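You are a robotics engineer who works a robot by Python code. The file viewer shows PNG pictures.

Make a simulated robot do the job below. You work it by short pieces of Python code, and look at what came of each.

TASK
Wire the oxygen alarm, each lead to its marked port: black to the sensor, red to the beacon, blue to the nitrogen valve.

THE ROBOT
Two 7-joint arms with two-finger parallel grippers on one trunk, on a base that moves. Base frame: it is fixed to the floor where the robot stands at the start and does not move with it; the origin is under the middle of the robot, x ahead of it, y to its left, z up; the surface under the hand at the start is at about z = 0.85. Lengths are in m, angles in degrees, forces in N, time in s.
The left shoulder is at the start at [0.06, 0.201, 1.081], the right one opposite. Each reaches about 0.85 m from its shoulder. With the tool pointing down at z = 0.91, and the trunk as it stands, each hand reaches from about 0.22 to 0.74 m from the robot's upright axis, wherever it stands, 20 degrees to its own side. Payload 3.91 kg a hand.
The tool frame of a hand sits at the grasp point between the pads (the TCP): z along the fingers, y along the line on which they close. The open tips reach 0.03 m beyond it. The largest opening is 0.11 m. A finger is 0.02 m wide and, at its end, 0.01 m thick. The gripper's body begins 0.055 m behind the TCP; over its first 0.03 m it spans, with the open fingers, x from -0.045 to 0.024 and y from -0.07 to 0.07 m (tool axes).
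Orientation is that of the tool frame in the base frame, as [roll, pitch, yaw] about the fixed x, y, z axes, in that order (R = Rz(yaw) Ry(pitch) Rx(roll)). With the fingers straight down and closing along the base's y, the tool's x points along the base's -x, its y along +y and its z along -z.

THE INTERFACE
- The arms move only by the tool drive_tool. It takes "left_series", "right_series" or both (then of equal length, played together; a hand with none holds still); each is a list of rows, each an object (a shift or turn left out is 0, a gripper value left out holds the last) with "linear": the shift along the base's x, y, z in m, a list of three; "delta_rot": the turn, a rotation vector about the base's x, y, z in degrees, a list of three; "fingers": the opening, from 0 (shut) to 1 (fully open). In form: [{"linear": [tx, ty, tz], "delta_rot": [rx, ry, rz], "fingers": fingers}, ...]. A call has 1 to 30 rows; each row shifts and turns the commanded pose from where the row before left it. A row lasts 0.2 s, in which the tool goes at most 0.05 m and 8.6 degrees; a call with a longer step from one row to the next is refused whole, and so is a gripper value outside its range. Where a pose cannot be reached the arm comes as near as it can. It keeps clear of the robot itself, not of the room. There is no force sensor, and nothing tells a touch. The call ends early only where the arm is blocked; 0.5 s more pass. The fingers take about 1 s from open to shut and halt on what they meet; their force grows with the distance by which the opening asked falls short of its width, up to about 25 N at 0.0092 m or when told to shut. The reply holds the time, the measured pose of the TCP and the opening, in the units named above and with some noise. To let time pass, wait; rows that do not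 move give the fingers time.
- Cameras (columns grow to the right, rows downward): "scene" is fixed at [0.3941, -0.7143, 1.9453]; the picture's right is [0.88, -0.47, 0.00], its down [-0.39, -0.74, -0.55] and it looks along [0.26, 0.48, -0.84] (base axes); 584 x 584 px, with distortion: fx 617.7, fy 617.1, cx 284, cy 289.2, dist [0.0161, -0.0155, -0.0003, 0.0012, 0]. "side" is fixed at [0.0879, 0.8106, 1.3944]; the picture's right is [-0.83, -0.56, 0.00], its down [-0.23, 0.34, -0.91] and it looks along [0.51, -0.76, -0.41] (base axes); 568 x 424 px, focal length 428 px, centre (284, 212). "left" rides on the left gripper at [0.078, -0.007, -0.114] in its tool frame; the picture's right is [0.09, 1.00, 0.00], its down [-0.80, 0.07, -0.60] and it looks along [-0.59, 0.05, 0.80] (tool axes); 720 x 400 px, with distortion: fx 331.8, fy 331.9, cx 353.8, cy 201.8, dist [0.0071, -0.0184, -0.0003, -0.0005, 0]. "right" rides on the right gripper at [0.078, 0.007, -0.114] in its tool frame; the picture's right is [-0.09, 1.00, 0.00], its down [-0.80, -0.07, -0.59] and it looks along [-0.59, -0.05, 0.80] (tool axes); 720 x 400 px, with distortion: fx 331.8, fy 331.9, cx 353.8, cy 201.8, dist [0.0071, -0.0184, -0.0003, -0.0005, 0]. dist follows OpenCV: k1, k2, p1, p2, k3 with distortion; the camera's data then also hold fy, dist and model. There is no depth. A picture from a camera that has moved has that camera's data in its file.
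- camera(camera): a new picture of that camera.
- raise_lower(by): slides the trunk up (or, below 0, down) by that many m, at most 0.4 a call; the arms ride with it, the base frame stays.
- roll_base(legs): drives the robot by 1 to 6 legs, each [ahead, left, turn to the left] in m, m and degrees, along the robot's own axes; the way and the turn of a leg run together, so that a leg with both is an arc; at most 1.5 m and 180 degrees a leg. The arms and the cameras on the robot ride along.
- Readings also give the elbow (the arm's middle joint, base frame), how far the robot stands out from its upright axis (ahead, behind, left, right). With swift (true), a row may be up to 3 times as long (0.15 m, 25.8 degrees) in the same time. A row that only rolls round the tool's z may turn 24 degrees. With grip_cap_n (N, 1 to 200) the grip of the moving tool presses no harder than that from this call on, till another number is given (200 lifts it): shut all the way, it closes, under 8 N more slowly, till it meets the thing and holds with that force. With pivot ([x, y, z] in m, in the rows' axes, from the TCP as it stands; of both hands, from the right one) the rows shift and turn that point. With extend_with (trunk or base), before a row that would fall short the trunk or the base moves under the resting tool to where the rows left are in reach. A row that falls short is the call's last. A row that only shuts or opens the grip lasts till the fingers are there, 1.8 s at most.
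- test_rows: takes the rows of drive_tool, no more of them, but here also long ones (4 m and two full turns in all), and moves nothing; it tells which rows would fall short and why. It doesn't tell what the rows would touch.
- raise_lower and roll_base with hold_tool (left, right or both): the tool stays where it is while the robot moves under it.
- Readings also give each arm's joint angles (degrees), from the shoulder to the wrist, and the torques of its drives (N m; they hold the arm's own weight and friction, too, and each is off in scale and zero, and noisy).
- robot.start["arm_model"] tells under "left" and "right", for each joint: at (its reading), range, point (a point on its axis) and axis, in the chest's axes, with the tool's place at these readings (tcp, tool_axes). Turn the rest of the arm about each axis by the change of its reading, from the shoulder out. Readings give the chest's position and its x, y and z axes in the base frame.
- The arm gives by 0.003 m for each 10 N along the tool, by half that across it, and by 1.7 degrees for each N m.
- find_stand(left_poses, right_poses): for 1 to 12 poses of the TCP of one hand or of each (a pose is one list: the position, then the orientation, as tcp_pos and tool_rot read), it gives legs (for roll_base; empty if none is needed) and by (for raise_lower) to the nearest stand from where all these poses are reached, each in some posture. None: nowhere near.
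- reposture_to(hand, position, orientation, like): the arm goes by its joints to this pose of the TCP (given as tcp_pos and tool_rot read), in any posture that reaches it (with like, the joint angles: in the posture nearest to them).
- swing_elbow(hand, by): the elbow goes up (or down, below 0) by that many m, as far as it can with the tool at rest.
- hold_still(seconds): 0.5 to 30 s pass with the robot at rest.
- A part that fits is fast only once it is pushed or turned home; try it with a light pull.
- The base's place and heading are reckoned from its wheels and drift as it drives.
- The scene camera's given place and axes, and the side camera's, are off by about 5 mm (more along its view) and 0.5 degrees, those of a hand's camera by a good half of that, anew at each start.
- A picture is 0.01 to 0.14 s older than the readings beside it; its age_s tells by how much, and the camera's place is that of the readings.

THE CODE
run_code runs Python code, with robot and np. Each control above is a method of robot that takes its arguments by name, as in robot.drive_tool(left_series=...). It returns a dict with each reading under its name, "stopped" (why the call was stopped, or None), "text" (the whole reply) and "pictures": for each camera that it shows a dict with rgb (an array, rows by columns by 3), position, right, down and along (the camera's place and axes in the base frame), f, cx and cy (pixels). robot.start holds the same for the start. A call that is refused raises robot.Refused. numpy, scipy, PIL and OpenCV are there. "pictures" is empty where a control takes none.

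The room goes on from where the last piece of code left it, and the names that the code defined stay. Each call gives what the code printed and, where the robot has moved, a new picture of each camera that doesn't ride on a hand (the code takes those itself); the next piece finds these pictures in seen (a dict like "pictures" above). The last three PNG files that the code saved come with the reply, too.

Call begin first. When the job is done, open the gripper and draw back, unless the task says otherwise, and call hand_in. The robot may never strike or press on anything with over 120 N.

Request:
begin()

```text
The code runs in /workdir/runs/start0.
t: 0.0
left_tcp_pos: [0.4182, 0.2604, 1.2494]
left_tool_rot: [-180.0, -0.1, -180.0]
left_grip_width: 0.1099
left_joint angles: [-8.7, 9.2, 3.5, 73.9, -20.5, 100.6, 9.0]
left_joint torques: [-2.64, -7.42, 2.84, -5.65, -0.06, 0.07, -0.02]
left_elbow: [0.1134, 0.3077, 1.3949]
right_tcp_pos: [0.3654, -0.0938, 1.2698]
right_tool_rot: [180.0, 0.0, -179.9]
right_grip_width: 0.1098
right_joint angles: [-39.7, 12.3, -2.4, 77.0, -15.7, 102.6, 35.5]
right_joint torques: [-3.63, -5.63, 2.31, -4.41, -0.12, 0.05, -0.09]
right_elbow: [0.1145, -0.2732, 1.405]
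trunk travel left (down, up): [-0.525, 0.065]
robot x, y, heading: [-0.0022, -0.0001, -0.0]
stands out: [0.463, 0.287, 0.376, 0.349]
chest position: [0.0009, 0.0002, 1.0804]
chest axes: [[1.0, 0.0, -0.0014], [0.0, 1.0, -0.0003], [0.0014, 0.0003, 1.0]]
at 0 s; pictures: scene, side
```

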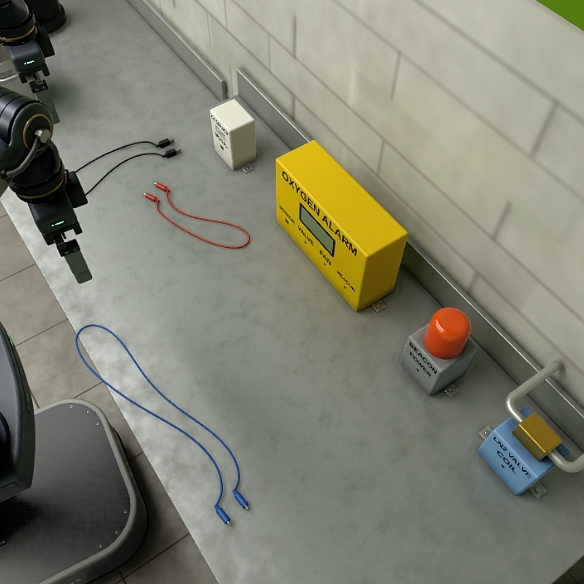

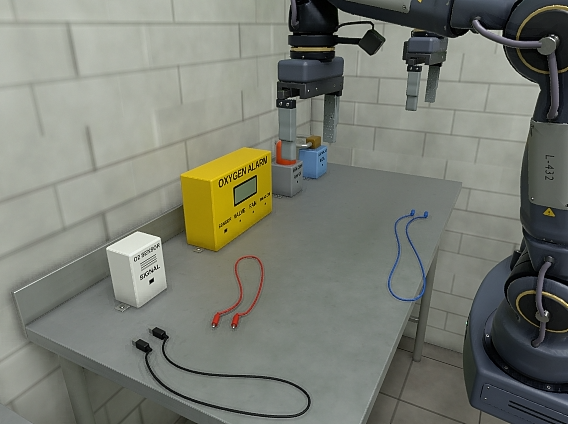

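```python
import numpy as np, cv2, json
from PIL import Image
print(robot.start.keys())
print(json.dumps(robot.start['arm_model'],default=lambda o:np.array(o).tolist()))
for c in ['scene','side','left','right']:
    r=robot.camera(camera=c)
    p=r['pictures'][c]
    print(c,{k:v for k,v in p.items() if k!='rgb'})
    im=Image.fromarray(p['rgb'])
    if c in('left','right'): im.resize((1440,800),Image.LANCZOS).save(f'{c}.png')
    if c=='scene': im.resize((1460,1460),Image.LANCZOS).save(f'{c}.png')
print(r['text'])
```

```text
dict_keys(['stopped', 'text', 't', 'left_tcp_pos', 'left_tool_rot', 'left_grip_width', 'left_joint angles', 'left_joint torques', 'left_elbow', 'right_tcp_pos', 'right_tool_rot', 'right_grip_width', 'right_joint angles', 'right_joint torques', 'right_elbow', 'trunk travel left (down, up)', 'robot x, y, heading', 'stands out', 'chest position', 'chest axes', 'pictures', 'arm_model'])
{"left": {"at": [-8.71, 9.25, 3.49, 73.89, -20.51, 100.57, 9.02], "range": [[-129.0, 129.0], [-84.0, 118.0], [-147.0, 147.0], [2.0, 152.0], [-164.0, 164.0], [-115.0, 115.0], [-172.0, 172.0]], "point": [[0.0587, 0.1459, -0.1508], [0.0585, 0.201, 0.0004], [0.0745, 0.233, 0.0953], [0.1118, 0.3076, 0.3167], [0.2087, 0.2922, 0.3352], [0.4146, 0.2595, 0.3744], [0.4147, 0.2595, 0.3044]], "axis": [[-0.0013, 0.3426, 0.9395], [0.1518, 0.9287, -0.3384], [-0.1576, -0.3153, -0.9358], [0.211, 0.915, -0.3438], [-0.9706, 0.1543, -0.185], [0.1569, 0.9876, 0.0005], [-0.0017, -0.0003, 1.0]], "slides": [false, false, false, false, false, false, false], "tcp": [0.415, 0.2595, 0.1694], "tool_axes": [[-1.0, 0.0, -0.0017], [0.0, 1.0, 0.0003], [0.0017, 0.0003, -1.0]]}, "right": {"at": [-39.72, 12.34, -2.36, 77.02, -15.74, 102.61, 35.48], "range": [[-129.0, 129.0], [-84.0, 118.0], [-147.0, 147.0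], [2.0, 152.0], [-164.0, 164.0], [-115.0, 115.0], [-172.0, 172.0]], "point": [[0.0587, -0.1465, -0.1509], [0.0585, -0.2018, 0.0002], [0.0751, -0.2228, 0.0981], [0.1136, -0.2717, 0.3263], [0.1929, -0.2152, 0.3483], [0.3613, -0.0949, 0.3951], [0.3615, -0.0949, 0.3251]], "axis": [[0.0013, 0.3432, -0.9393], [-0.6395, 0.7224, 0.2631], [0.163, -0.207, 0.9647], [-0.608, 0.7489, 0.2635], [0.7938, 0.5669, 0.2204], [-0.5809, 0.8139, -0.0012], [0.0025, 0.0003, -1.0]], "slides": [false, false, false, false, false, false, false], "tcp": [0.3618, -0.0948, 0.1901], "tool_axes": [[-1.0, -0.0006, -0.0025], [-0.0006, 1.0, 0.0003], [0.0025, 0.0003, -1.0]]}}
scene {'position': array([ 0.3941, -0.7143,  1.9453]), 'right': array([ 0.8828, -0.4697,  0.    ]), 'down': array([-0.3937, -0.74  , -0.5453]), 'along': array([ 0.2561,  0.4814, -0.8383]), 'f': 617.7, 'cx': 284.0, 'cy': 289.2, 'fy': 617.1, 'dist': array([ 0.0161, -0.0155, -0.0003,  0.0012,  0.    ]), 'model': 'radial', 'age_s': 0.042}
side {'position': array([0.0879, 0.8106, 1.3944]), 'right': array([-0.8315, -0.5555,  0.    ]), 'down': array([-0.2253,  0.3372, -0.9141]), 'along': array([ 0.5078, -0.7601, -0.4055]), 'f': 427.9, 'cx': 284.0, 'cy': 212.0, 'age_s': 0.028}
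left {'position': array([0.3397, 0.2539, 1.3626]), 'right': array([-8.90e-02,  9.96e-01,  1.00e-04]), 'down': array([0.8015, 0.0716, 0.5937]), 'along': array([ 0.5913,  0.0529, -0.8047]), 'f': 331.8, 'cx': 353.8, 'cy': 201.8, 'fy': 331.9, 'dist': array([ 0.0071, -0.0184, -0.0003, -0.0005,  0.    ]), 'model': 'radial', 'age_s': 0.039}
right {'position': array([ 0.2864, -0.0868,  1.3837]), 'right': array([ 8.730e-02,  9.962e-01, -5.000e-04]), 'down': array([ 0.801 , -0.0698,  0.5946]), 'along': array([ 0.5923, -0.0522, -0.8041]), 'f': 331.8, 'cx': 353.8, 'cy': 201.8, 'fy': 331.9, 'dist': array([ 0.0071, -0.0184, -0.0003, -0.0005,  0.    ]), 'model': 'radial', 'age_s': 0.028}
taken
at 0 s; pictures: scene.png, left.png, right.png
```

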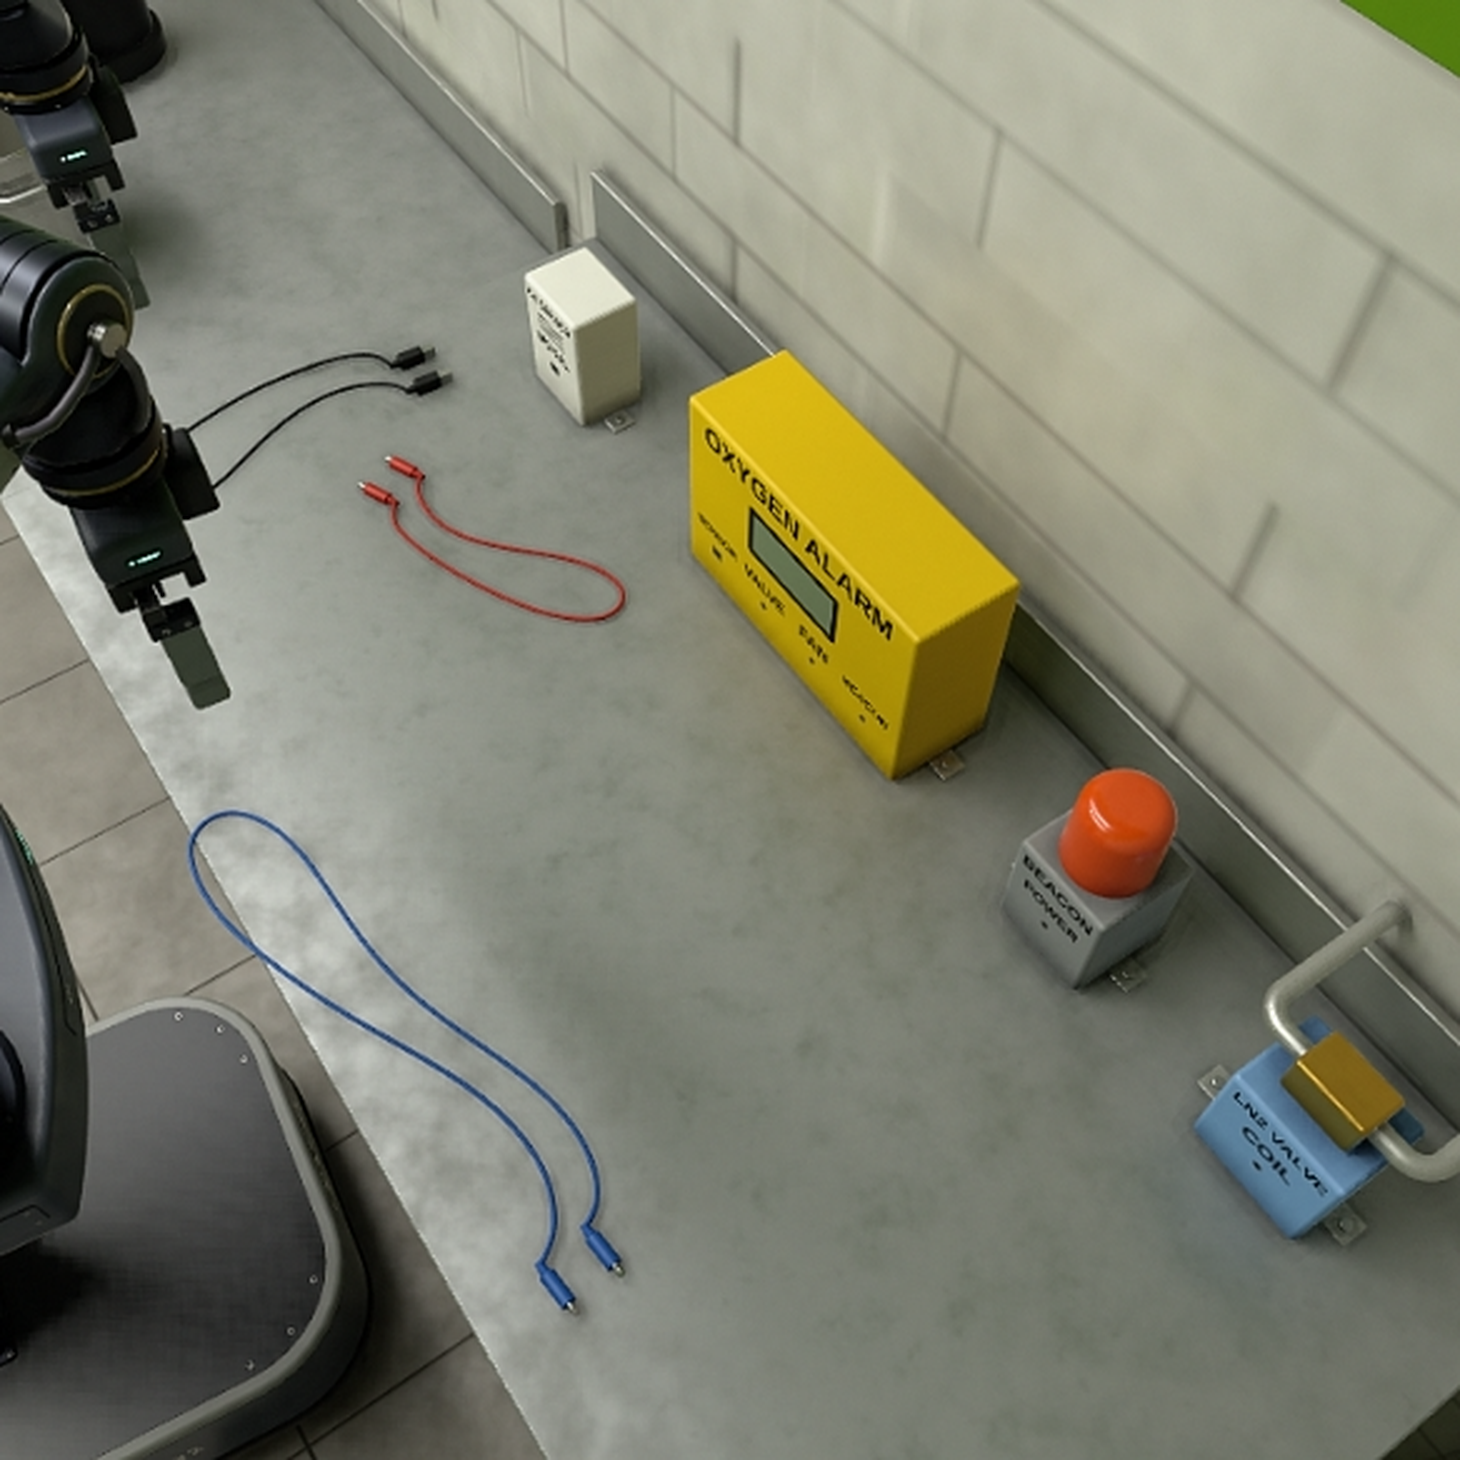

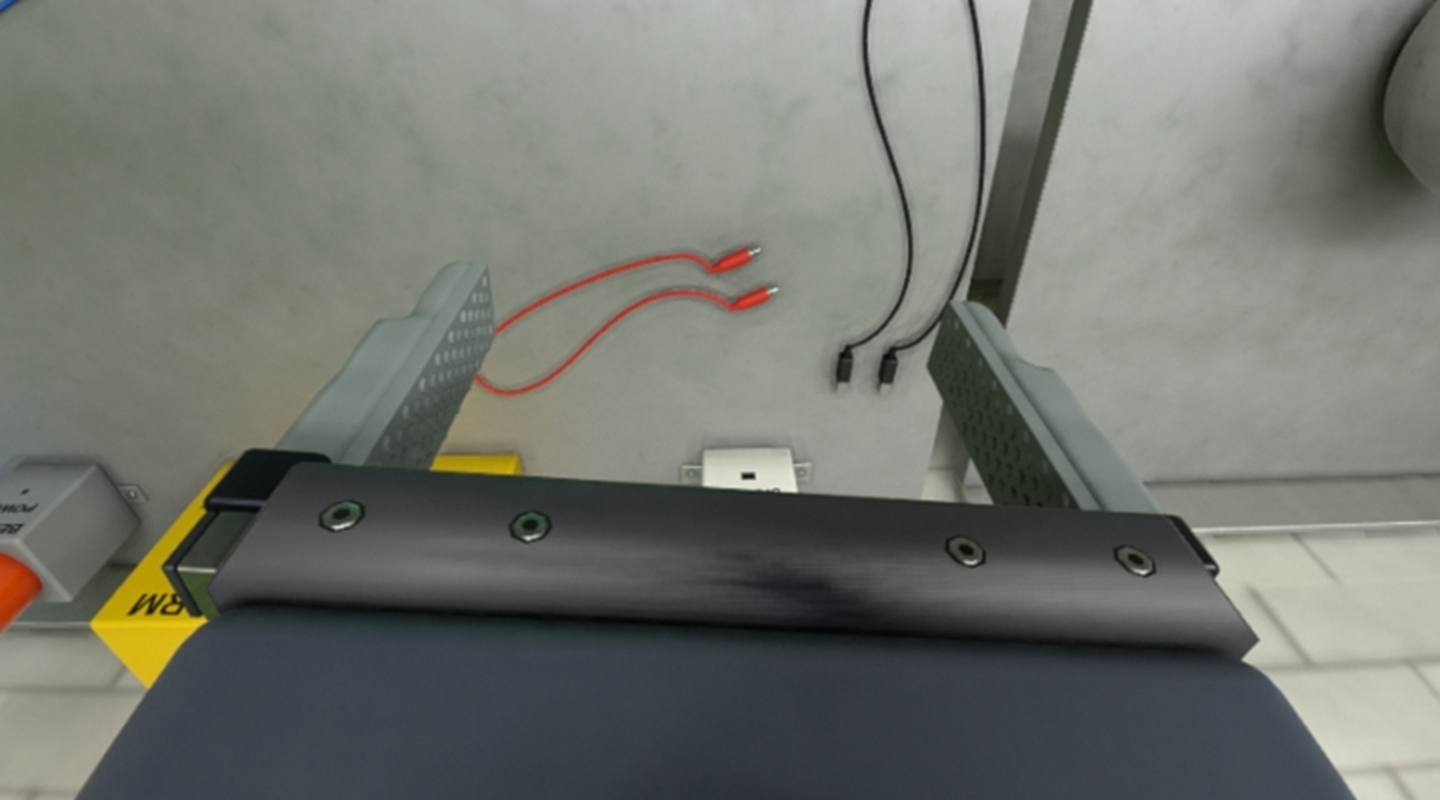

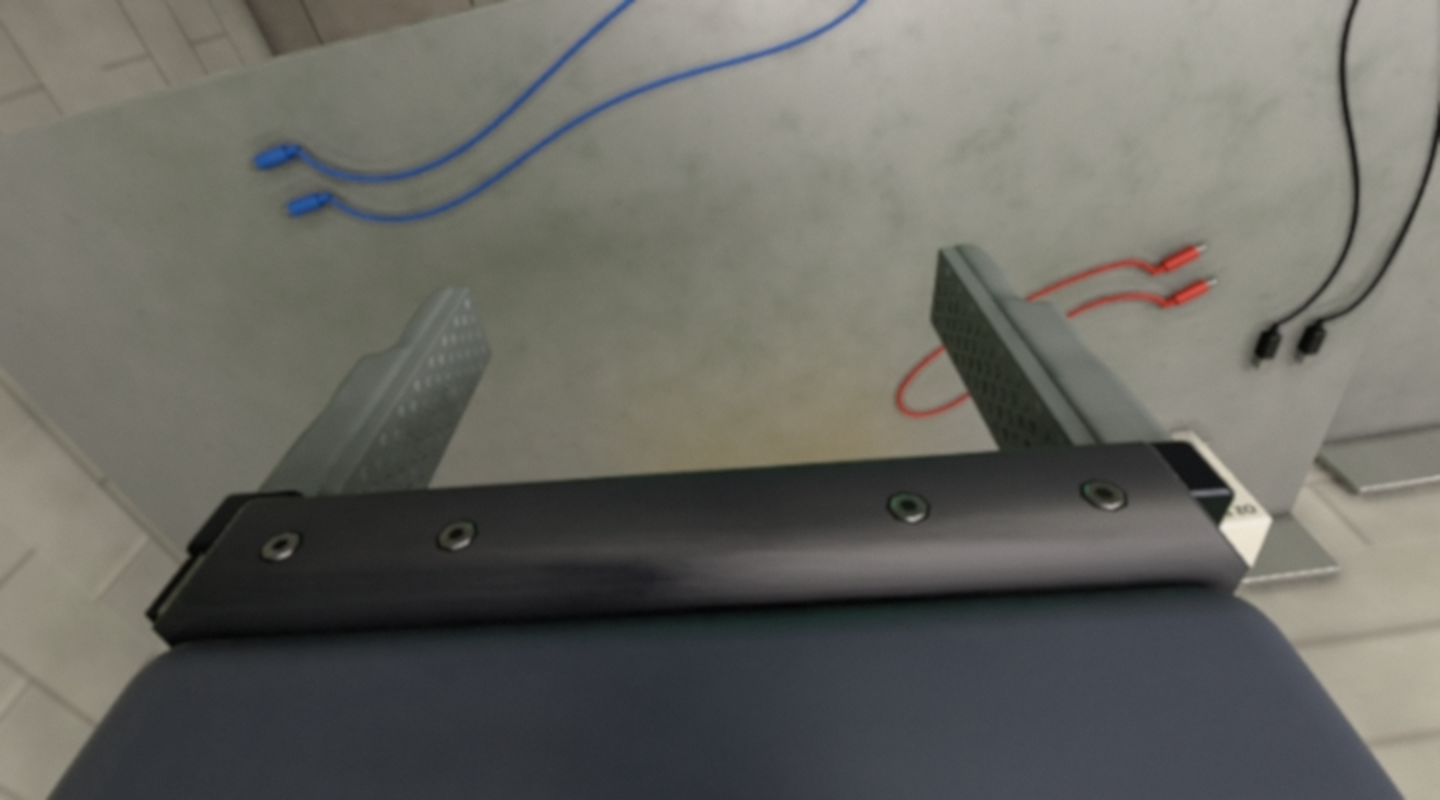

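```python
from scipy.spatial.transform import Rotation as Rot
from scipy.optimize import least_squares
import time
np.set_printoptions(precision=4,suppress=True,linewidth=160)
def Kd(p):
    K=np.array([[p['f'],0,p['cx']],[0,p.get('fy',p['f']),p['cy']],[0,0,1.]])
    return K,np.array(p.get('dist',np.zeros(5)),float)
def Rc(p):
    M=np.array([p['right'],p['down'],p['along']],float).T
    U,_,V=np.linalg.svd(M); return U@V
def ray(p,uv):
    K,d=Kd(p)
    n=cv2.undistortPoints(np.array([[uv]],float),K,d)[0,0]
    v=Rc(p)@np.array([n[0],n[1],1.]); return np.array(p['position'],float),v/np.linalg.norm(v)
def proj(p,X):
    K,d=Kd(p); X=np.atleast_2d(np.array(X,float))
    Xc=(X-p['position'])@Rc(p)
    o=cv2.projectPoints(Xc,np.zeros(3),np.zeros(3),K,d)[0][:,0]
    return o[0] if len(o)==1 else o
def onz(p,uv,z):
    o,v=ray(p,uv); return o+v*(z-o[2])/v[2]
def onplane(p,uv,P,n):
    o,v=ray(p,uv); return o+v*np.dot(np.array(P)-o,n)/np.dot(v,n)
def tri(obs):
    A=np.zeros((3,3));b=np.zeros(3);rs=[ray(p,uv) for p,uv in obs]
    for o,v in rs:
        M=np.eye(3)-np.outer(v,v);A+=M;b+=M@o
    X=np.linalg.solve(A,b)
    return X,[round(float(np.linalg.norm(np.cross(X-o,v)))*1000,2) for o,v in rs]
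def cam(c):
    r=robot.camera(camera=c); p=r['pictures'][c]; p['r']=r; return p
def crop(p,box,s,name,grid=True):
    from PIL import ImageDraw
    rgb=p['rgb'] if isinstance(p,dict) else p
    x0,y0,x1,y1=[int(v) for v in box]
    im=Image.fromarray(rgb).crop((x0,y0,x1,y1)).resize(((x1-x0)*s,(y1-y0)*s),Image.BICUBIC)
    if grid:
        d=ImageDraw.Draw(im); st=10 if s>=6 else (20 if s>=3 else 50)
        for x in range((x0//st+1)*st,x1,st):
            X=(x-x0+.5)*s; d.line([X,0,X,8],fill=(255,0,255)); d.text((X-8,9),str(x),fill=(255,0,255))
        for y in range((y0//st+1)*st,y1,st):
            Y=(y-y0+.5)*s; d.line([0,Y,8,Y],fill=(255,0,255)); d.text((10,Y-5),str(y),fill=(255,0,255))
    if name: im.save(name)
    return im
S0=cam('scene');D0=cam('side');L0=cam('left');R0=cam('right')
s=lambda x,y:(x/2.5-.3,y/2.5-.3)
h=lambda x,y:(x/2-.25,y/2-.25)
print('black1',tri([(S0,s(413,357)),(L0,h(888,368)),(R0,h(1312,338)),(D0,(143,346))]))
print('black2',tri([(S0,s(427,383)),(L0,h(845,367)),(R0,h(1268,343)),(D0,(160,334))]))
print('red1',tri([(S0,s(378,492)),(L0,h(738,259)),(R0,h(1182,258)),(D0,(236,319))]))
print('red2',tri([(S0,s(403,467)),(L0,h(755,297)),(R0,h(1193,291)),(D0,(217,318))]))
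print('blue1',tri([(S0,s(557,1288)),(R0,h(272,158)),(D0,(426,213))]))
print('blue2',tri([(S0,s(605,1251)),(R0,h(305,205)),(D0,(413,212))]))
print('sensor port',tri([(S0,s(555,369)),(L0,h(748,476)),(D0,(151.5,281))]))
print('A sensor',tri([(S0,s(717,553)),(D0,(226,231))]))
print('A valve',tri([(S0,s(764,606)),(D0,(240,221))]))
print('A fan',tri([(S0,s(812,660)),(D0,(253,212))]))
print('A beacon',tri([(S0,s(862,718)),(D0,(264,204))]))
print('beacon',tri([(S0,s(1045,925)),(L0,h(25,492))]))
for n,uv in dict(al_fr=(893,779),al_fl=(692,556),be_fr=(1078,988),be_fl=(1003,900),va_fr=(1293,1237),va_fl=(1196,1130),se_fr=(584,425),edge1=(170,790),edge2=(545,1455),edge0=(5,495)).items(): print(n,onz(S0,s(*uv),0.85))
print('altop',tri([(S0,s(692,399)),(D0,(212,181))]))
crop(D0,(90,120,350,370),5,'a.png')
```

```text
black1 (array([0.6582, 0.4441, 0.8499]), [13.53, 4.99, 8.49, 10.4])
black2 (array([0.6587, 0.4038, 0.8504]), [11.69, 5.95, 7.21, 11.05])
red1 (array([0.5628, 0.2926, 0.8523]), [12.75, 6.36, 6.77, 11.15])
red2 (array([0.5956, 0.3113, 0.8528]), [12.54, 6.0, 7.54, 10.5])
blue1 (array([ 0.4088, -0.4437,  0.8509]), [11.16, 2.57, 13.0])
blue2 (array([ 0.448 , -0.4365,  0.8479]), [11.73, 2.92, 13.93])
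sensor port (array([0.7697, 0.3235, 0.8863]), [6.68, 8.01, 10.49])
A sensor (array([0.7977, 0.0431, 0.8862]), [9.47, 9.47])
A valve (array([ 0.806 , -0.0269,  0.8861]), [9.12, 9.12])
A fan (array([ 0.8132, -0.0959,  0.8868]), [9.45, 9.45])
A beacon (array([ 0.8217, -0.164 ,  0.8858]), [8.26, 8.26])
beacon (array([ 0.8554, -0.3841,  0.8886]), [1.62, 1.62])
al_fr [ 0.8361 -0.2042  0.85  ]
al_fl [0.7993 0.0837 0.85  ]
be_fr [ 0.8624 -0.4281  0.85  ]
be_fl [ 0.8539 -0.3395  0.85  ]
va_fr [ 0.8852 -0.65    0.85  ]
va_fl [ 0.873  -0.5581  0.85  ]
se_fr [0.7825 0.277  0.85  ]
edge1 [0.3054 0.0662 0.85  ]
edge2 [ 0.3692 -0.5326  0.85  ]
edge0 [0.266  0.4499 0.85  ]
altop (array([0.7965, 0.082 , 1.0404]), [8.22, 8.22])
at 0 s; pictures: a.png
```

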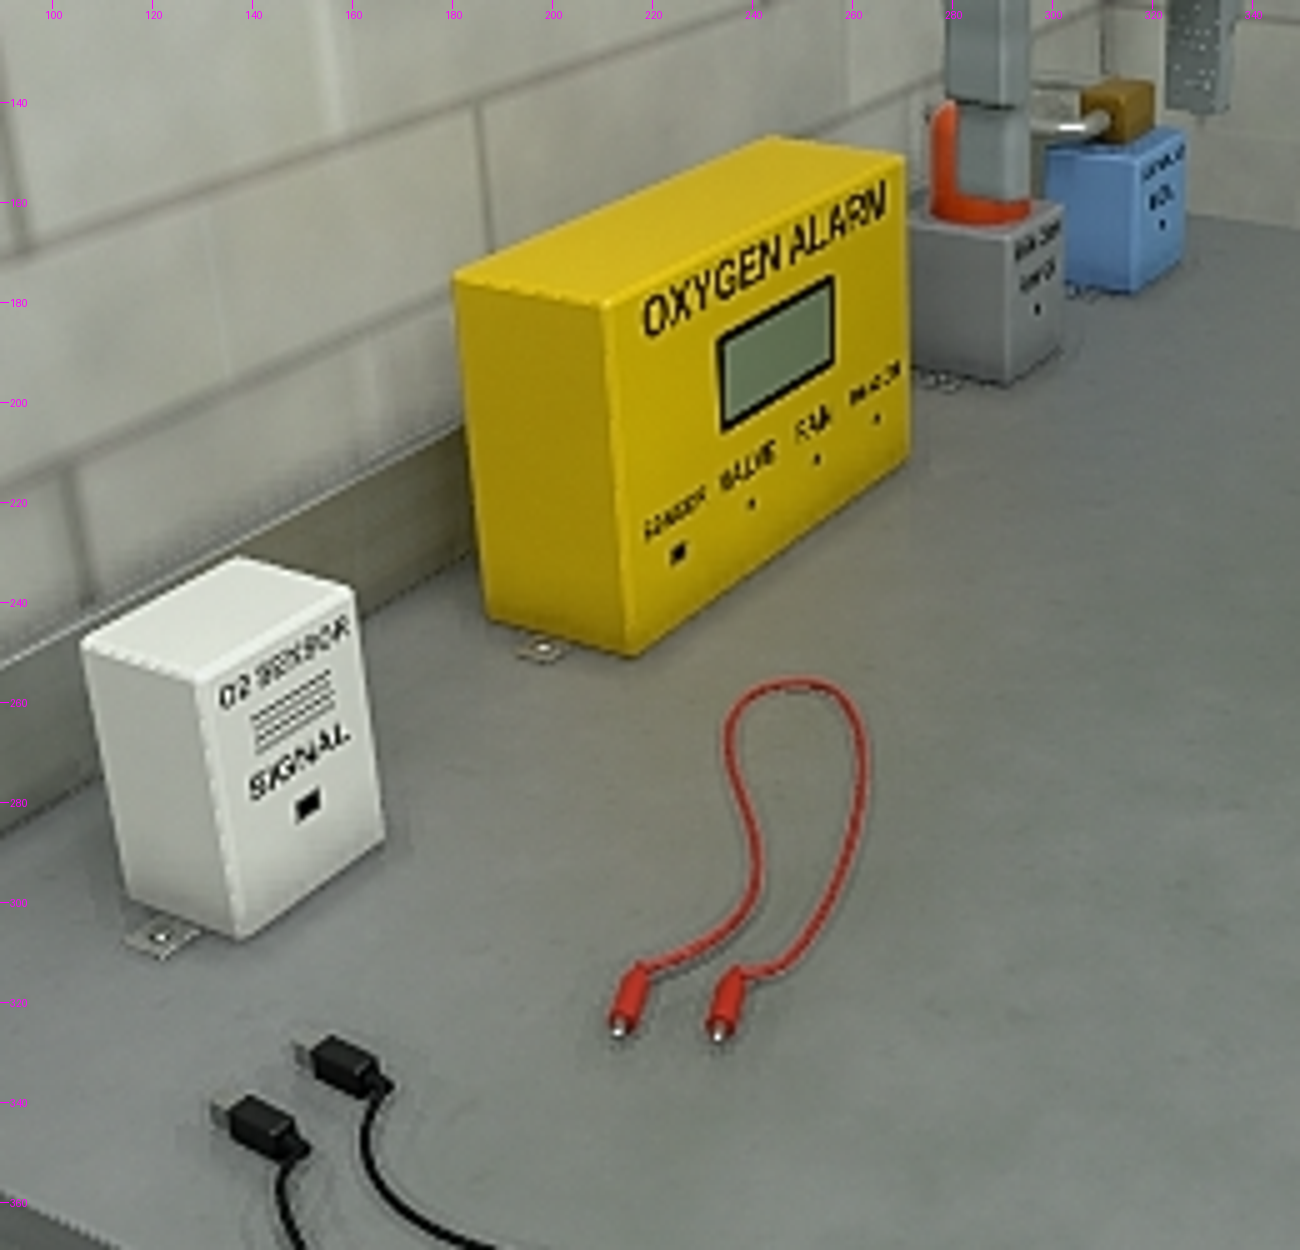

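```python
def Rt(psi,th,roll=0):
    t=np.radians(th)
    z=np.array([np.sin(t),0,-np.cos(t)]);y=np.array([0,1.,0]);x=np.cross(y,z)
    return Rot.from_euler('z',psi,degrees=True).as_matrix()@Rot.from_euler('x',roll,degrees=True).as_matrix()@np.array([x,y,z]).T
def rpy(R): return Rot.from_matrix(R).as_euler('xyz',degrees=True)
def Rm(e): return Rot.from_euler('xyz',e,degrees=True).as_matrix()
def state(): return robot.camera(camera='side')
def pose(hand,r=None,n=1):
    rs=[r] if r else [state() for _ in range(n)]
    return np.mean([q[hand+'_tcp_pos'] for q in rs],0),Rot.from_euler('xyz',[q[hand+'_tool_rot'] for q in rs],degrees=True).mean().as_matrix()
def mkrows(p0,R0,p1,R1,step=0.03,astep=6,fingers=None):
    d=np.array(p1)-p0; rv=Rot.from_matrix(R1@R0.T).as_rotvec(degrees=True)
    n=int(max(1,np.ceil(np.linalg.norm(d)/step),np.ceil(np.linalg.norm(rv)/astep)))
    rows=[{'linear':(d/n).tolist(),'delta_rot':(rv/n).tolist()} for _ in range(n)]
    if fingers is not None:
        for q in rows:q['fingers']=fingers
    return rows
def drive(hand,rows,**kw):
    for i in range(0,len(rows),30):
        r=robot.drive_tool(**{hand+'_series':rows[i:i+30]},**kw)
        if r['stopped']:
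            print('STOPPED',r['stopped']);break
    return r
def show(hand,r):
    print(hand,np.array(r[hand+'_tcp_pos']),r[hand+'_tool_rot'],'w',r[hand+'_grip_width'],'q',r[hand+'_joint angles'],'t',r['t'])
def go(hand,p,R=None,step=0.03,astep=6,fingers=None,quiet=False,**kw):
    p0,R0=pose(hand)
    if R is None:R=R0
    r=drive(hand,mkrows(p0,R0,p,R,step,astep,fingers),**kw)
    if not quiet: show(hand,r)
    return r
def test(hand,wps):
    p0,R0=pose(hand);rows=[]
    for p,R in wps:
        rows.append({'linear':(np.array(p)-p0).tolist(),'delta_rot':Rot.from_matrix(R@R0.T).as_rotvec(degrees=True).tolist()});p0,R0=np.array(p),R
    r=robot.test_rows(**{hand+'_series':rows});print(r['text']);return r
ps=np.array([state()['left_tcp_pos'] for _ in range(6)]);print(ps,ps.std(0))
test('left',[([0.62,0.40,0.96],Rt(0,20))])
r=go('left',[0.62,0.40,0.96],Rt(0,20))
print(r['text'])
L1=cam('left')
crop(L1,(0,0,720,400),2,'a.png')
```

```text
Traceback (most recent call last):
  File "code3", line 38, in <module>
    ps=np.array([state()['left_tcp_pos'] for _ in range(6)]);print(ps,ps.std(0))
                 ~~~~~~~^^^^^^^^^^^^^^^^
KeyError: 'left_tcp_pos'
at 0 s; pictures: none, as the robot has not moved
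```

```python
print(state().keys())
print([m for m in dir(robot) if not m.startswith('_')])
r=robot.hold_still(seconds=0.5);print(r.keys());print(r['text'])
```

```text
dict_keys(['stopped', 'text', 'taken', 'pictures'])
['Refused', 'start']
dict_keys(['stopped', 'text', 't', 'left_tcp_pos', 'left_tool_rot', 'left_grip_width', 'left_joint angles', 'left_joint torques', 'left_elbow', 'right_tcp_pos', 'right_tool_rot', 'right_grip_width', 'right_joint angles', 'right_joint torques', 'right_elbow', 'trunk travel left (down, up)', 'robot x, y, heading', 'stands out', 'chest position', 'chest axes', 'pictures'])
t: 0.5
left_tcp_pos: [0.4181, 0.2603, 1.2496]
left_tool_rot: [-179.9, -0.1, -180.0]
left_grip_width: 0.1099
left_joint angles: [-8.7, 9.3, 3.5, 73.8, -20.5, 100.7, 9.0]
left_joint torques: [-2.37, -7.6, 2.82, -5.68, -0.12, 0.04, -0.05]
left_elbow: [0.1134, 0.3077, 1.3949]
right_tcp_pos: [0.3653, -0.0937, 1.2702]
right_tool_rot: [180.0, -0.1, -179.8]
right_grip_width: 0.1098
right_joint angles: [-39.7, 12.4, -2.3, 76.9, -15.7, 102.8, 35.5]
right_joint torques: [-3.8, -5.63, 2.33, -4.46, -0.06, 0.03, -0.04]
right_elbow: [0.1145, -0.2732, 1.405]
trunk travel left (down, up): [-0.525, 0.065]
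robot x, y, heading: [-0.0022, -0.0001, -0.0]
stands out: [0.463, 0.287, 0.376, 0.349]
chest position: [0.0009, 0.0002, 1.0804]
chest axes: [[1.0, 0.0, -0.0014], [0.0, 1.0, -0.0003], [0.0014, 0.0003, 1.0]]
at 1 s; pictures: scene, side
```

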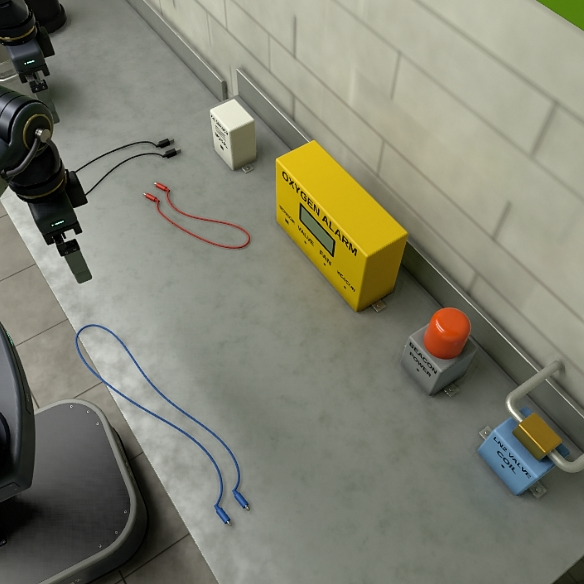

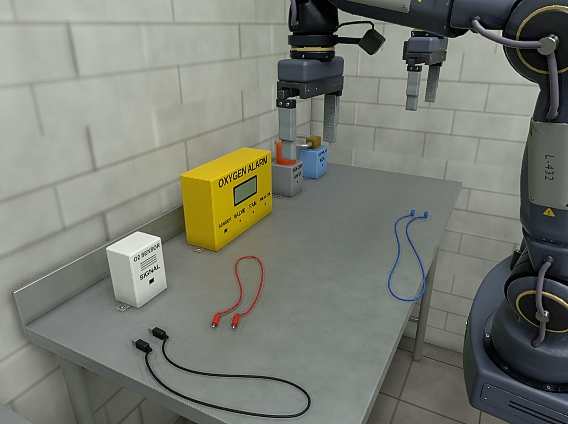

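```python
def state(): return robot.hold_still(seconds=0.5)
ps=np.array([state()['left_tcp_pos'] for _ in range(5)]);print(ps,ps.std(0))
cs=np.array([np.r_[(q:=cam('left'))['position'],q['along']] for _ in range(4)]);print(cs)
test('left',[([0.62,0.40,0.96],Rt(0,10))])
r=go('left',[0.62,0.40,0.96],Rt(0,10))
print(r['text'])
L1=cam('left')
crop(L1,(0,0,720,400),2,'a.png')
```

```text
[[0.4181 0.2603 1.2496]
 [0.4181 0.2604 1.2497]
 [0.4181 0.2604 1.2496]
 [0.4181 0.2604 1.2496]
 [0.4181 0.2604 1.2496]] [0. 0. 0.]
[[ 0.3397  0.254   1.363   0.5905  0.0526 -0.8053]
 [ 0.3397  0.254   1.363   0.5905  0.0526 -0.8053]
 [ 0.3397  0.254   1.363   0.5905  0.0526 -0.8053]
 [ 0.3397  0.254   1.363   0.5905  0.0526 -0.8053]]
every row is in reach
left [0.6191 0.3985 0.9609] [-180.0, 9.9, 179.8] w 0.1099 q [15.4, 46.4, -2.4, 60.0, -16.5, 58.7, -12.1] t 7.7
t: 7.7
left_tcp_pos: [0.6191, 0.3985, 0.9609]
left_tool_rot: [-180.0, 9.9, 179.8]
left_grip_width: 0.1099
left_joint angles: [15.4, 46.4, -2.4, 60.0, -16.5, 58.7, -12.1]
left_joint torques: [-5.66, -18.16, 2.27, -5.61, -0.05, -0.22, 0.06]
left_elbow: [0.2974, 0.3415, 1.2817]
right_tcp_pos: [0.3652, -0.0934, 1.2697]
right_tool_rot: [-179.9, -0.1, -179.9]
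right_grip_width: 0.1098
right_joint angles: [-39.8, 12.2, -2.3, 77.1, -15.7, 102.7, 35.6]
right_joint torques: [-3.67, -5.54, 2.24, -4.41, -0.12, 0.05, -0.04]
right_elbow: [0.1119, -0.272, 1.4071]
left joints allow a turn about the tool's z of: [170.0, -210.0]
trunk travel left (down, up): [-0.525, 0.065]
robot x, y, heading: [-0.0022, -0.0001, -0.0]
stands out: [0.653, 0.287, 0.468, 0.349]
chest position: [0.0033, 0.0003, 1.0813]
chest axes: [[1.0, 0.0, -0.002], [0.0, 1.0, -0.0006], [0.002, 0.0006, 1.0]]
at 8 s; pictures: scene, side, a.png
```

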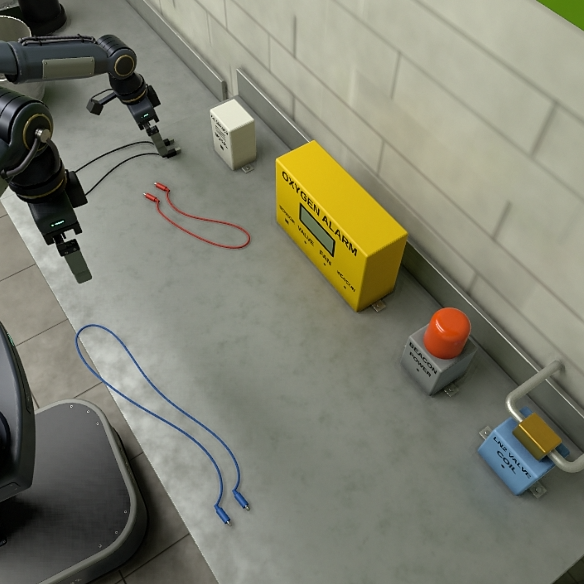

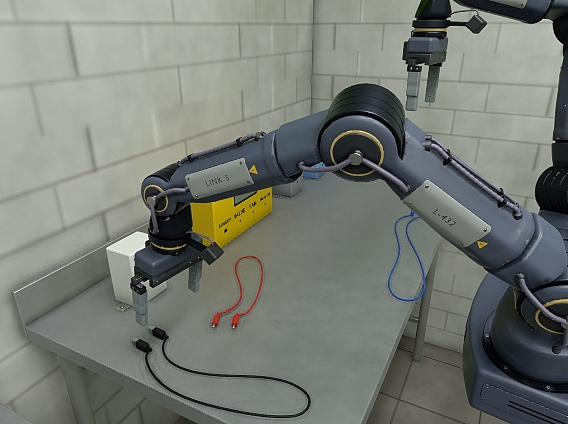

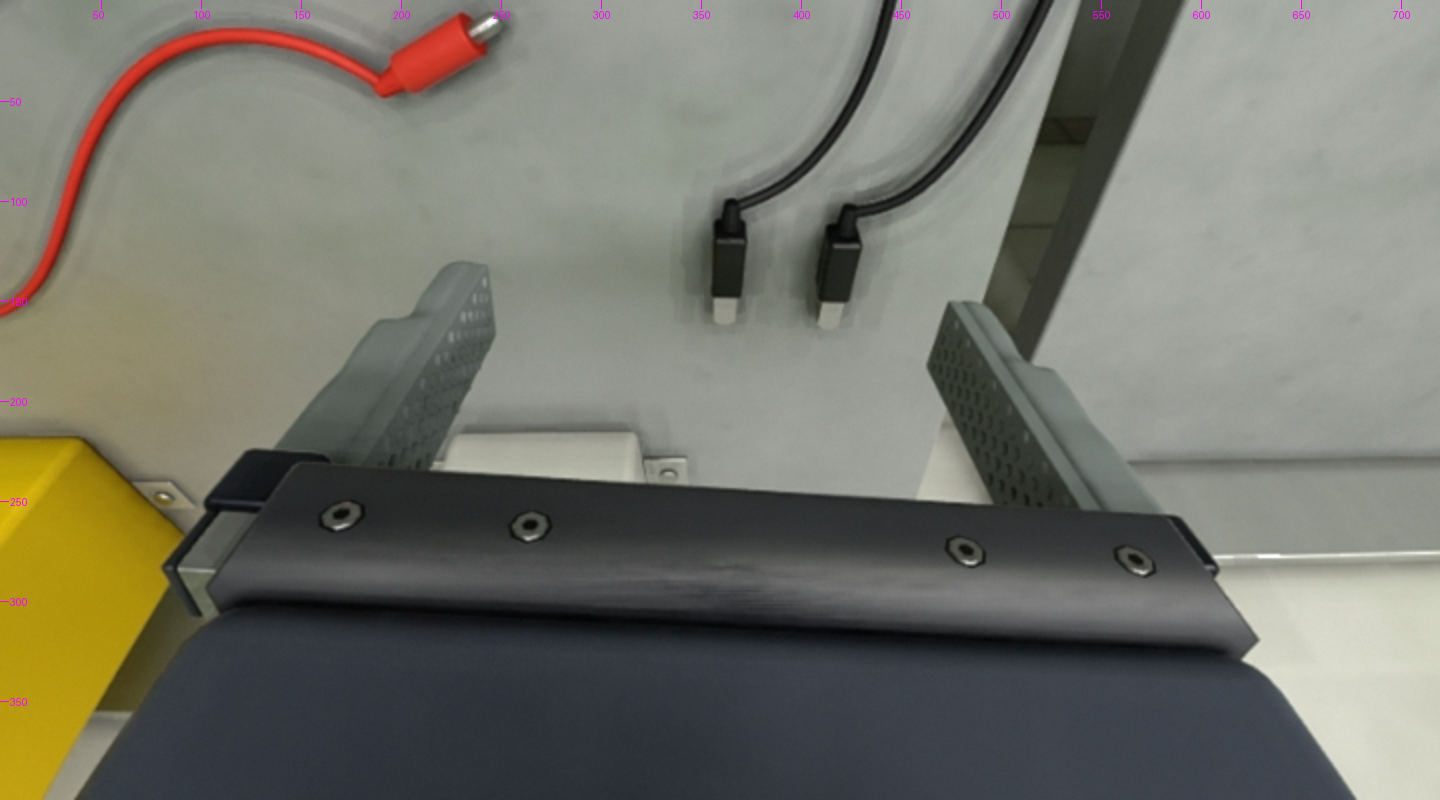

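```python
def cam(c,n=3):
    ps=[robot.camera(camera=c)['pictures'][c] for _ in range(n)]
    p=dict(ps[-1]); p['rgb']=np.mean([q['rgb'] for q in ps],0).round().astype(np.uint8); return p
def snap(hand,n=3):
    r=state(); p=cam(hand,n); p['tcp'],p['R']=pose(hand,r); p['w']=r[hand+'_grip_width']; return p
go('left',[0.665,0.425,0.905],Rt(0,0))
L2=snap('left')
crop(L2,(260,40,460,200),7,'a.png')
go('left',[0.665,0.425,0.905],Rt(0,35))
L3=snap('left')
crop(L3,(260,0,460,160),7,'b.png')
go('left',[0.70,0.315,0.91],Rt(0,35))
L4=snap('left')
crop(L4,(0,0,720,400),2,'c.png')
```

```text
left [0.6667 0.4271 0.9055] [-179.8, 0.2, -179.9] w 0.1099 q [18.1, 73.3, -3.0, 14.9, -15.9, 85.1, -18.2] t 9.3
left [0.6626 0.4253 0.9025] [179.8, 34.8, -179.7] w 0.1099 q [25.8, 49.2, 4.1, 70.3, -12.9, 21.3, -19.9] t 11.9
left [0.6982 0.3145 0.9105] [179.6, 35.2, 179.7] w 0.1099 q [7.4, 52.2, -7.4, 71.2, -13.8, 18.6, -5.0] t 14.2
at 15 s; pictures: scene, side, a.png, b.png, c.png
```

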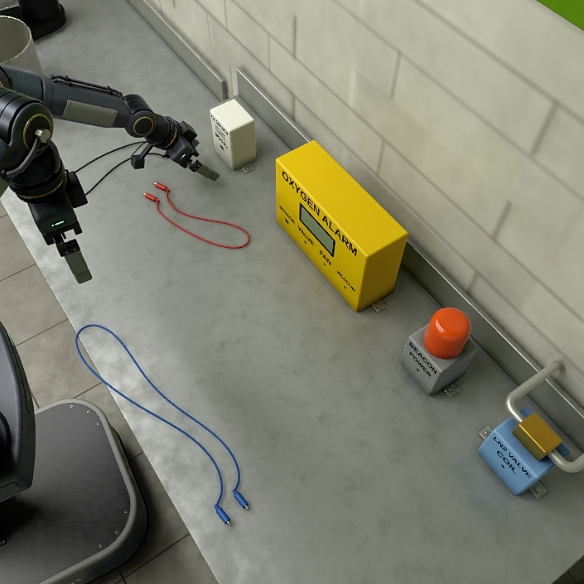

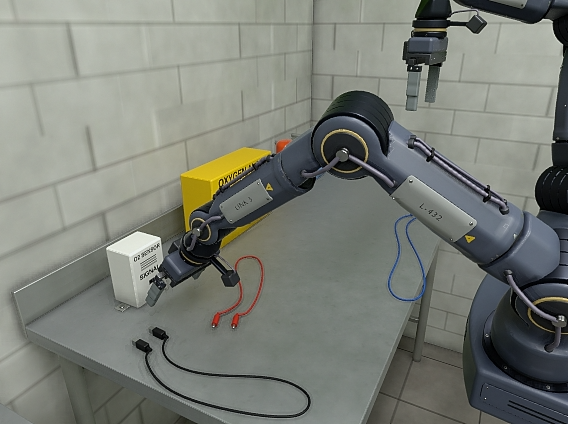

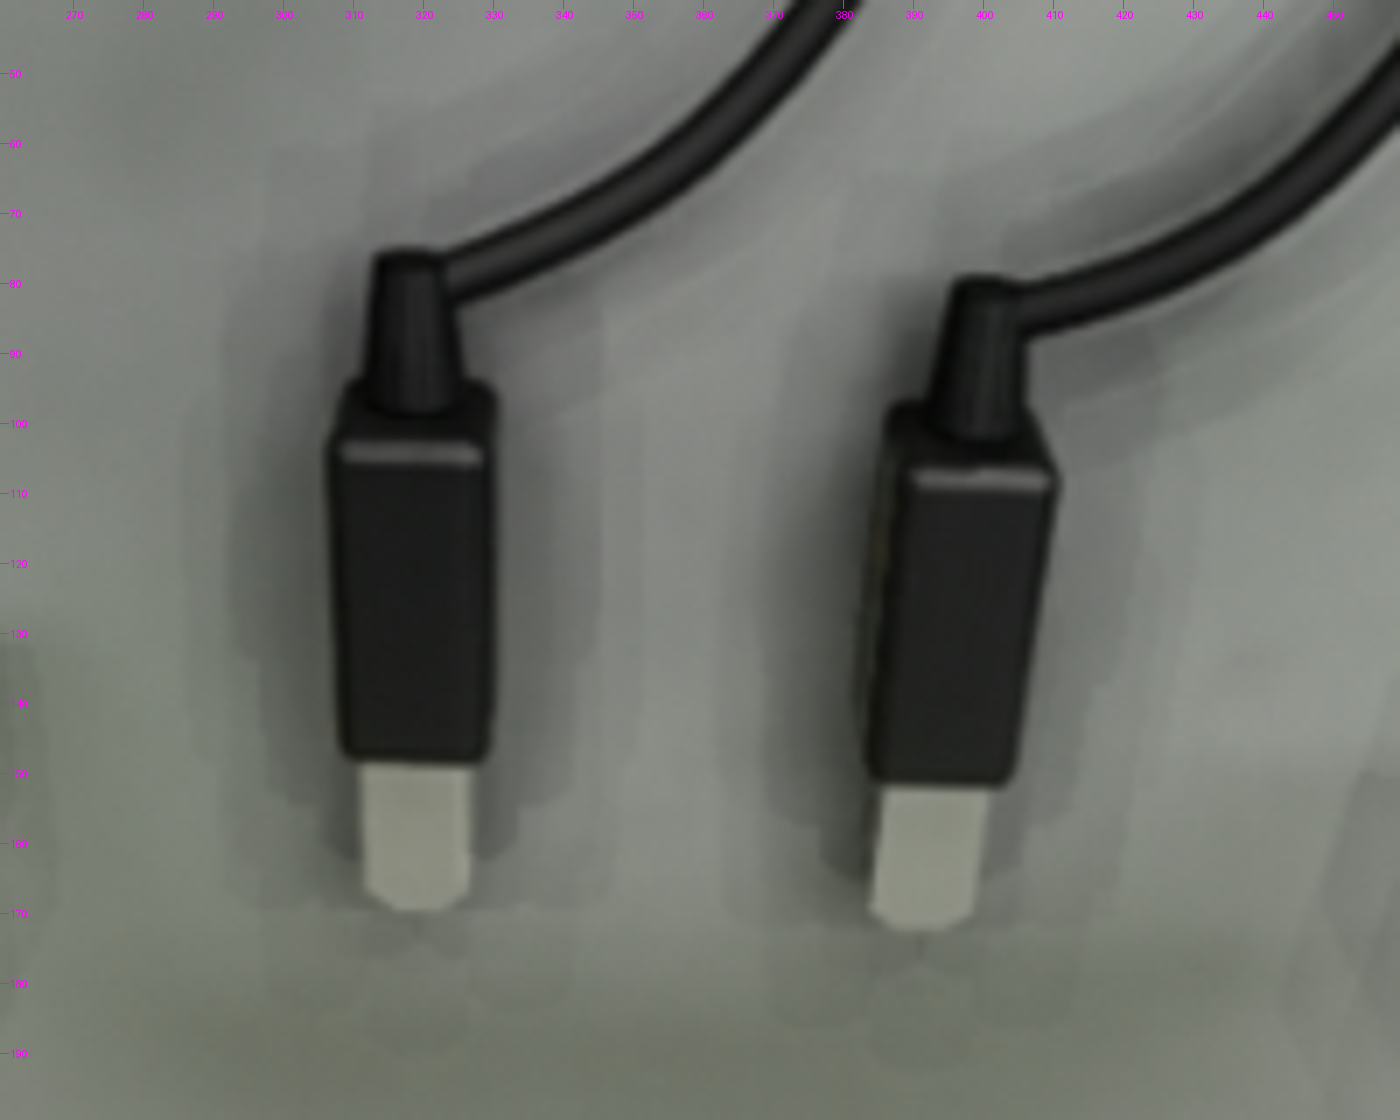

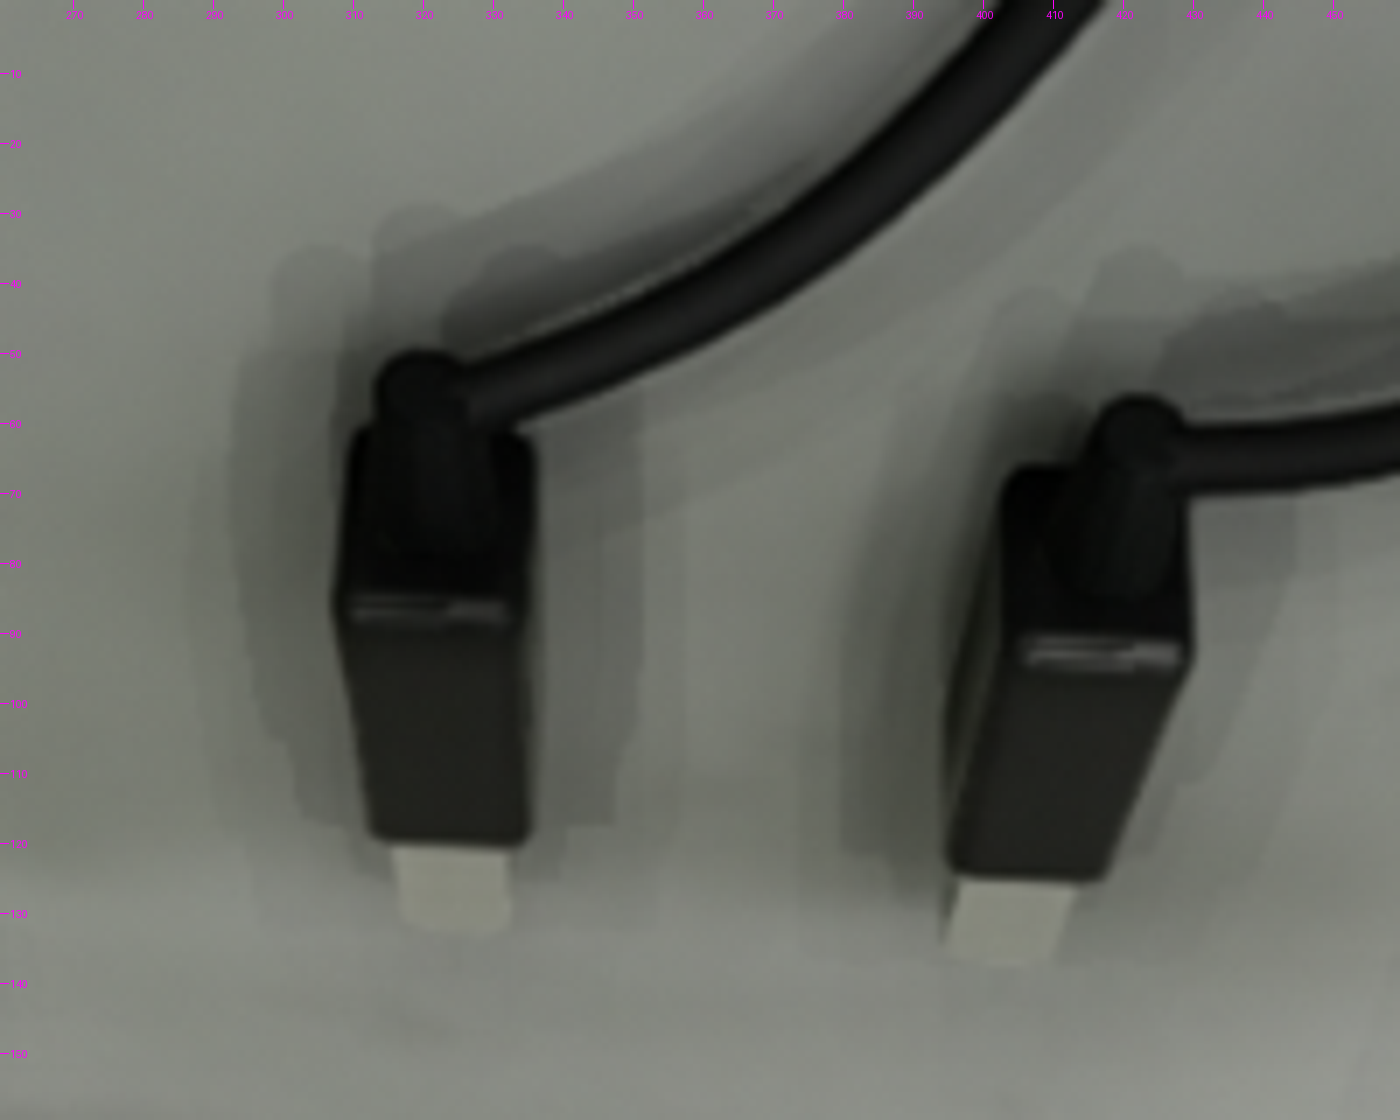

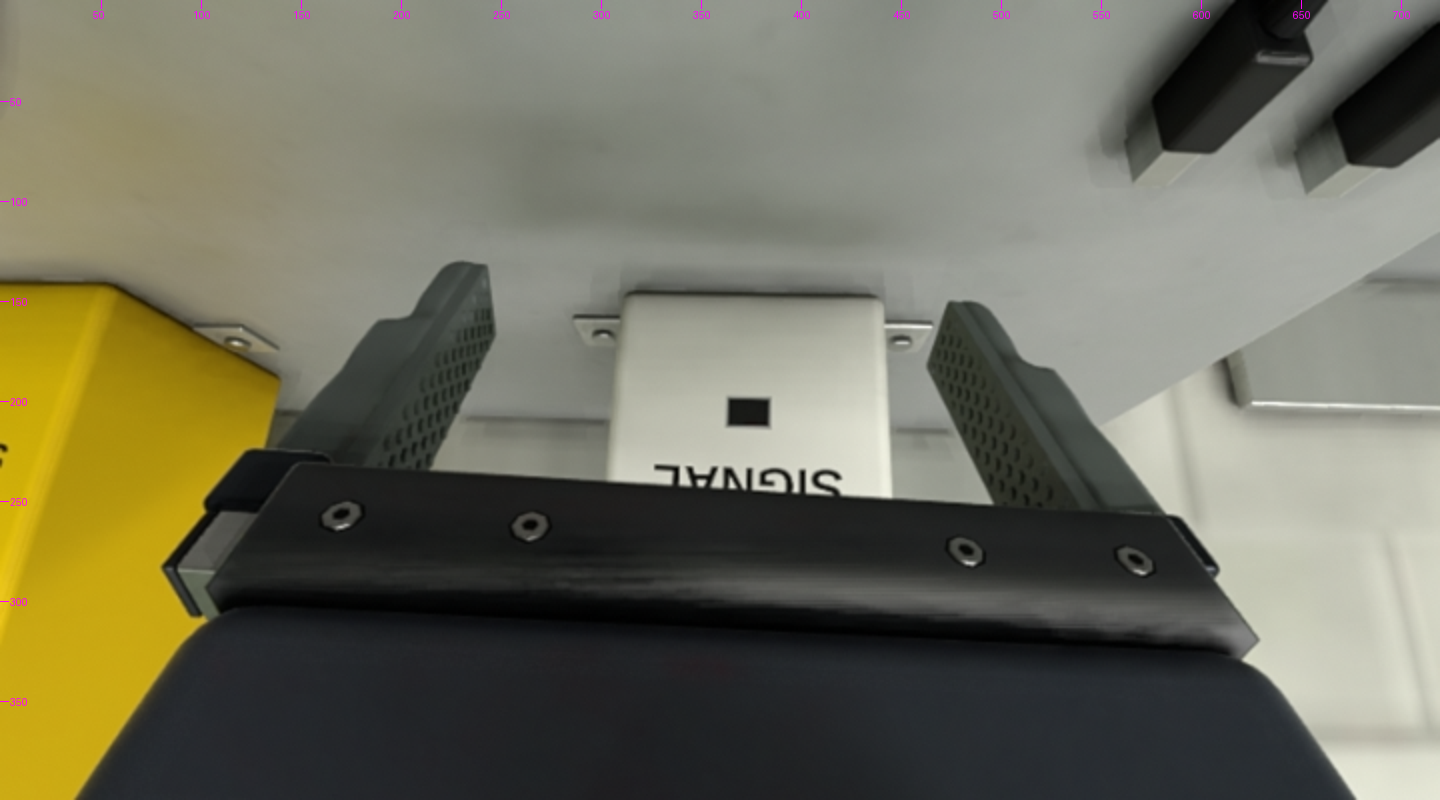

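```python
crop(L4,(540,0,720,120),8,'a.png')
go('left',[0.725,0.318,0.905],Rt(6,42))
L5=snap('left',6)
def gam(p,g=0.5):
    return (255*(p['rgb']/255.)**g).astype(np.uint8)
crop(gam(L5),(300,140,420,240),11,'b.png')
go('left',[0.66,0.36,0.93],Rt(6,30))
test('left',[([0.66,0.40,0.905],Rt(60,35)),([0.665,0.42,0.905],Rt(90,35)),([0.665,0.42,0.905],Rt(120,20))])
```

```text
left [0.7278 0.3182 0.9067] [-179.6, 41.7, -173.9] w 0.1099 q [3.8, 56.5, -13.7, 68.0, -12.1, 11.0, 2.4] t 16.3
left [0.656  0.3592 0.9281] [-179.8, 30.4, -174.1] w 0.1099 q [8.7, 45.9, -10.4, 75.9, -12.5, 23.6, -3.3] t 18.3
left hand would fall short: row 3 (row 3: joint 4 at its end (1 is at the shoulder); short by 0.002 m and 8.0 degrees; no clear posture reaches the last pose from here; it does with the base 0.1 m ahead and 0.0 to the left; it does with the tool turned by [14.0, -24.0, -10.0] degrees about the base axes; with extend_with the robot looks for a place from which the rows are in reach)
at 19 s; pictures: scene, side, a.png, b.png
```

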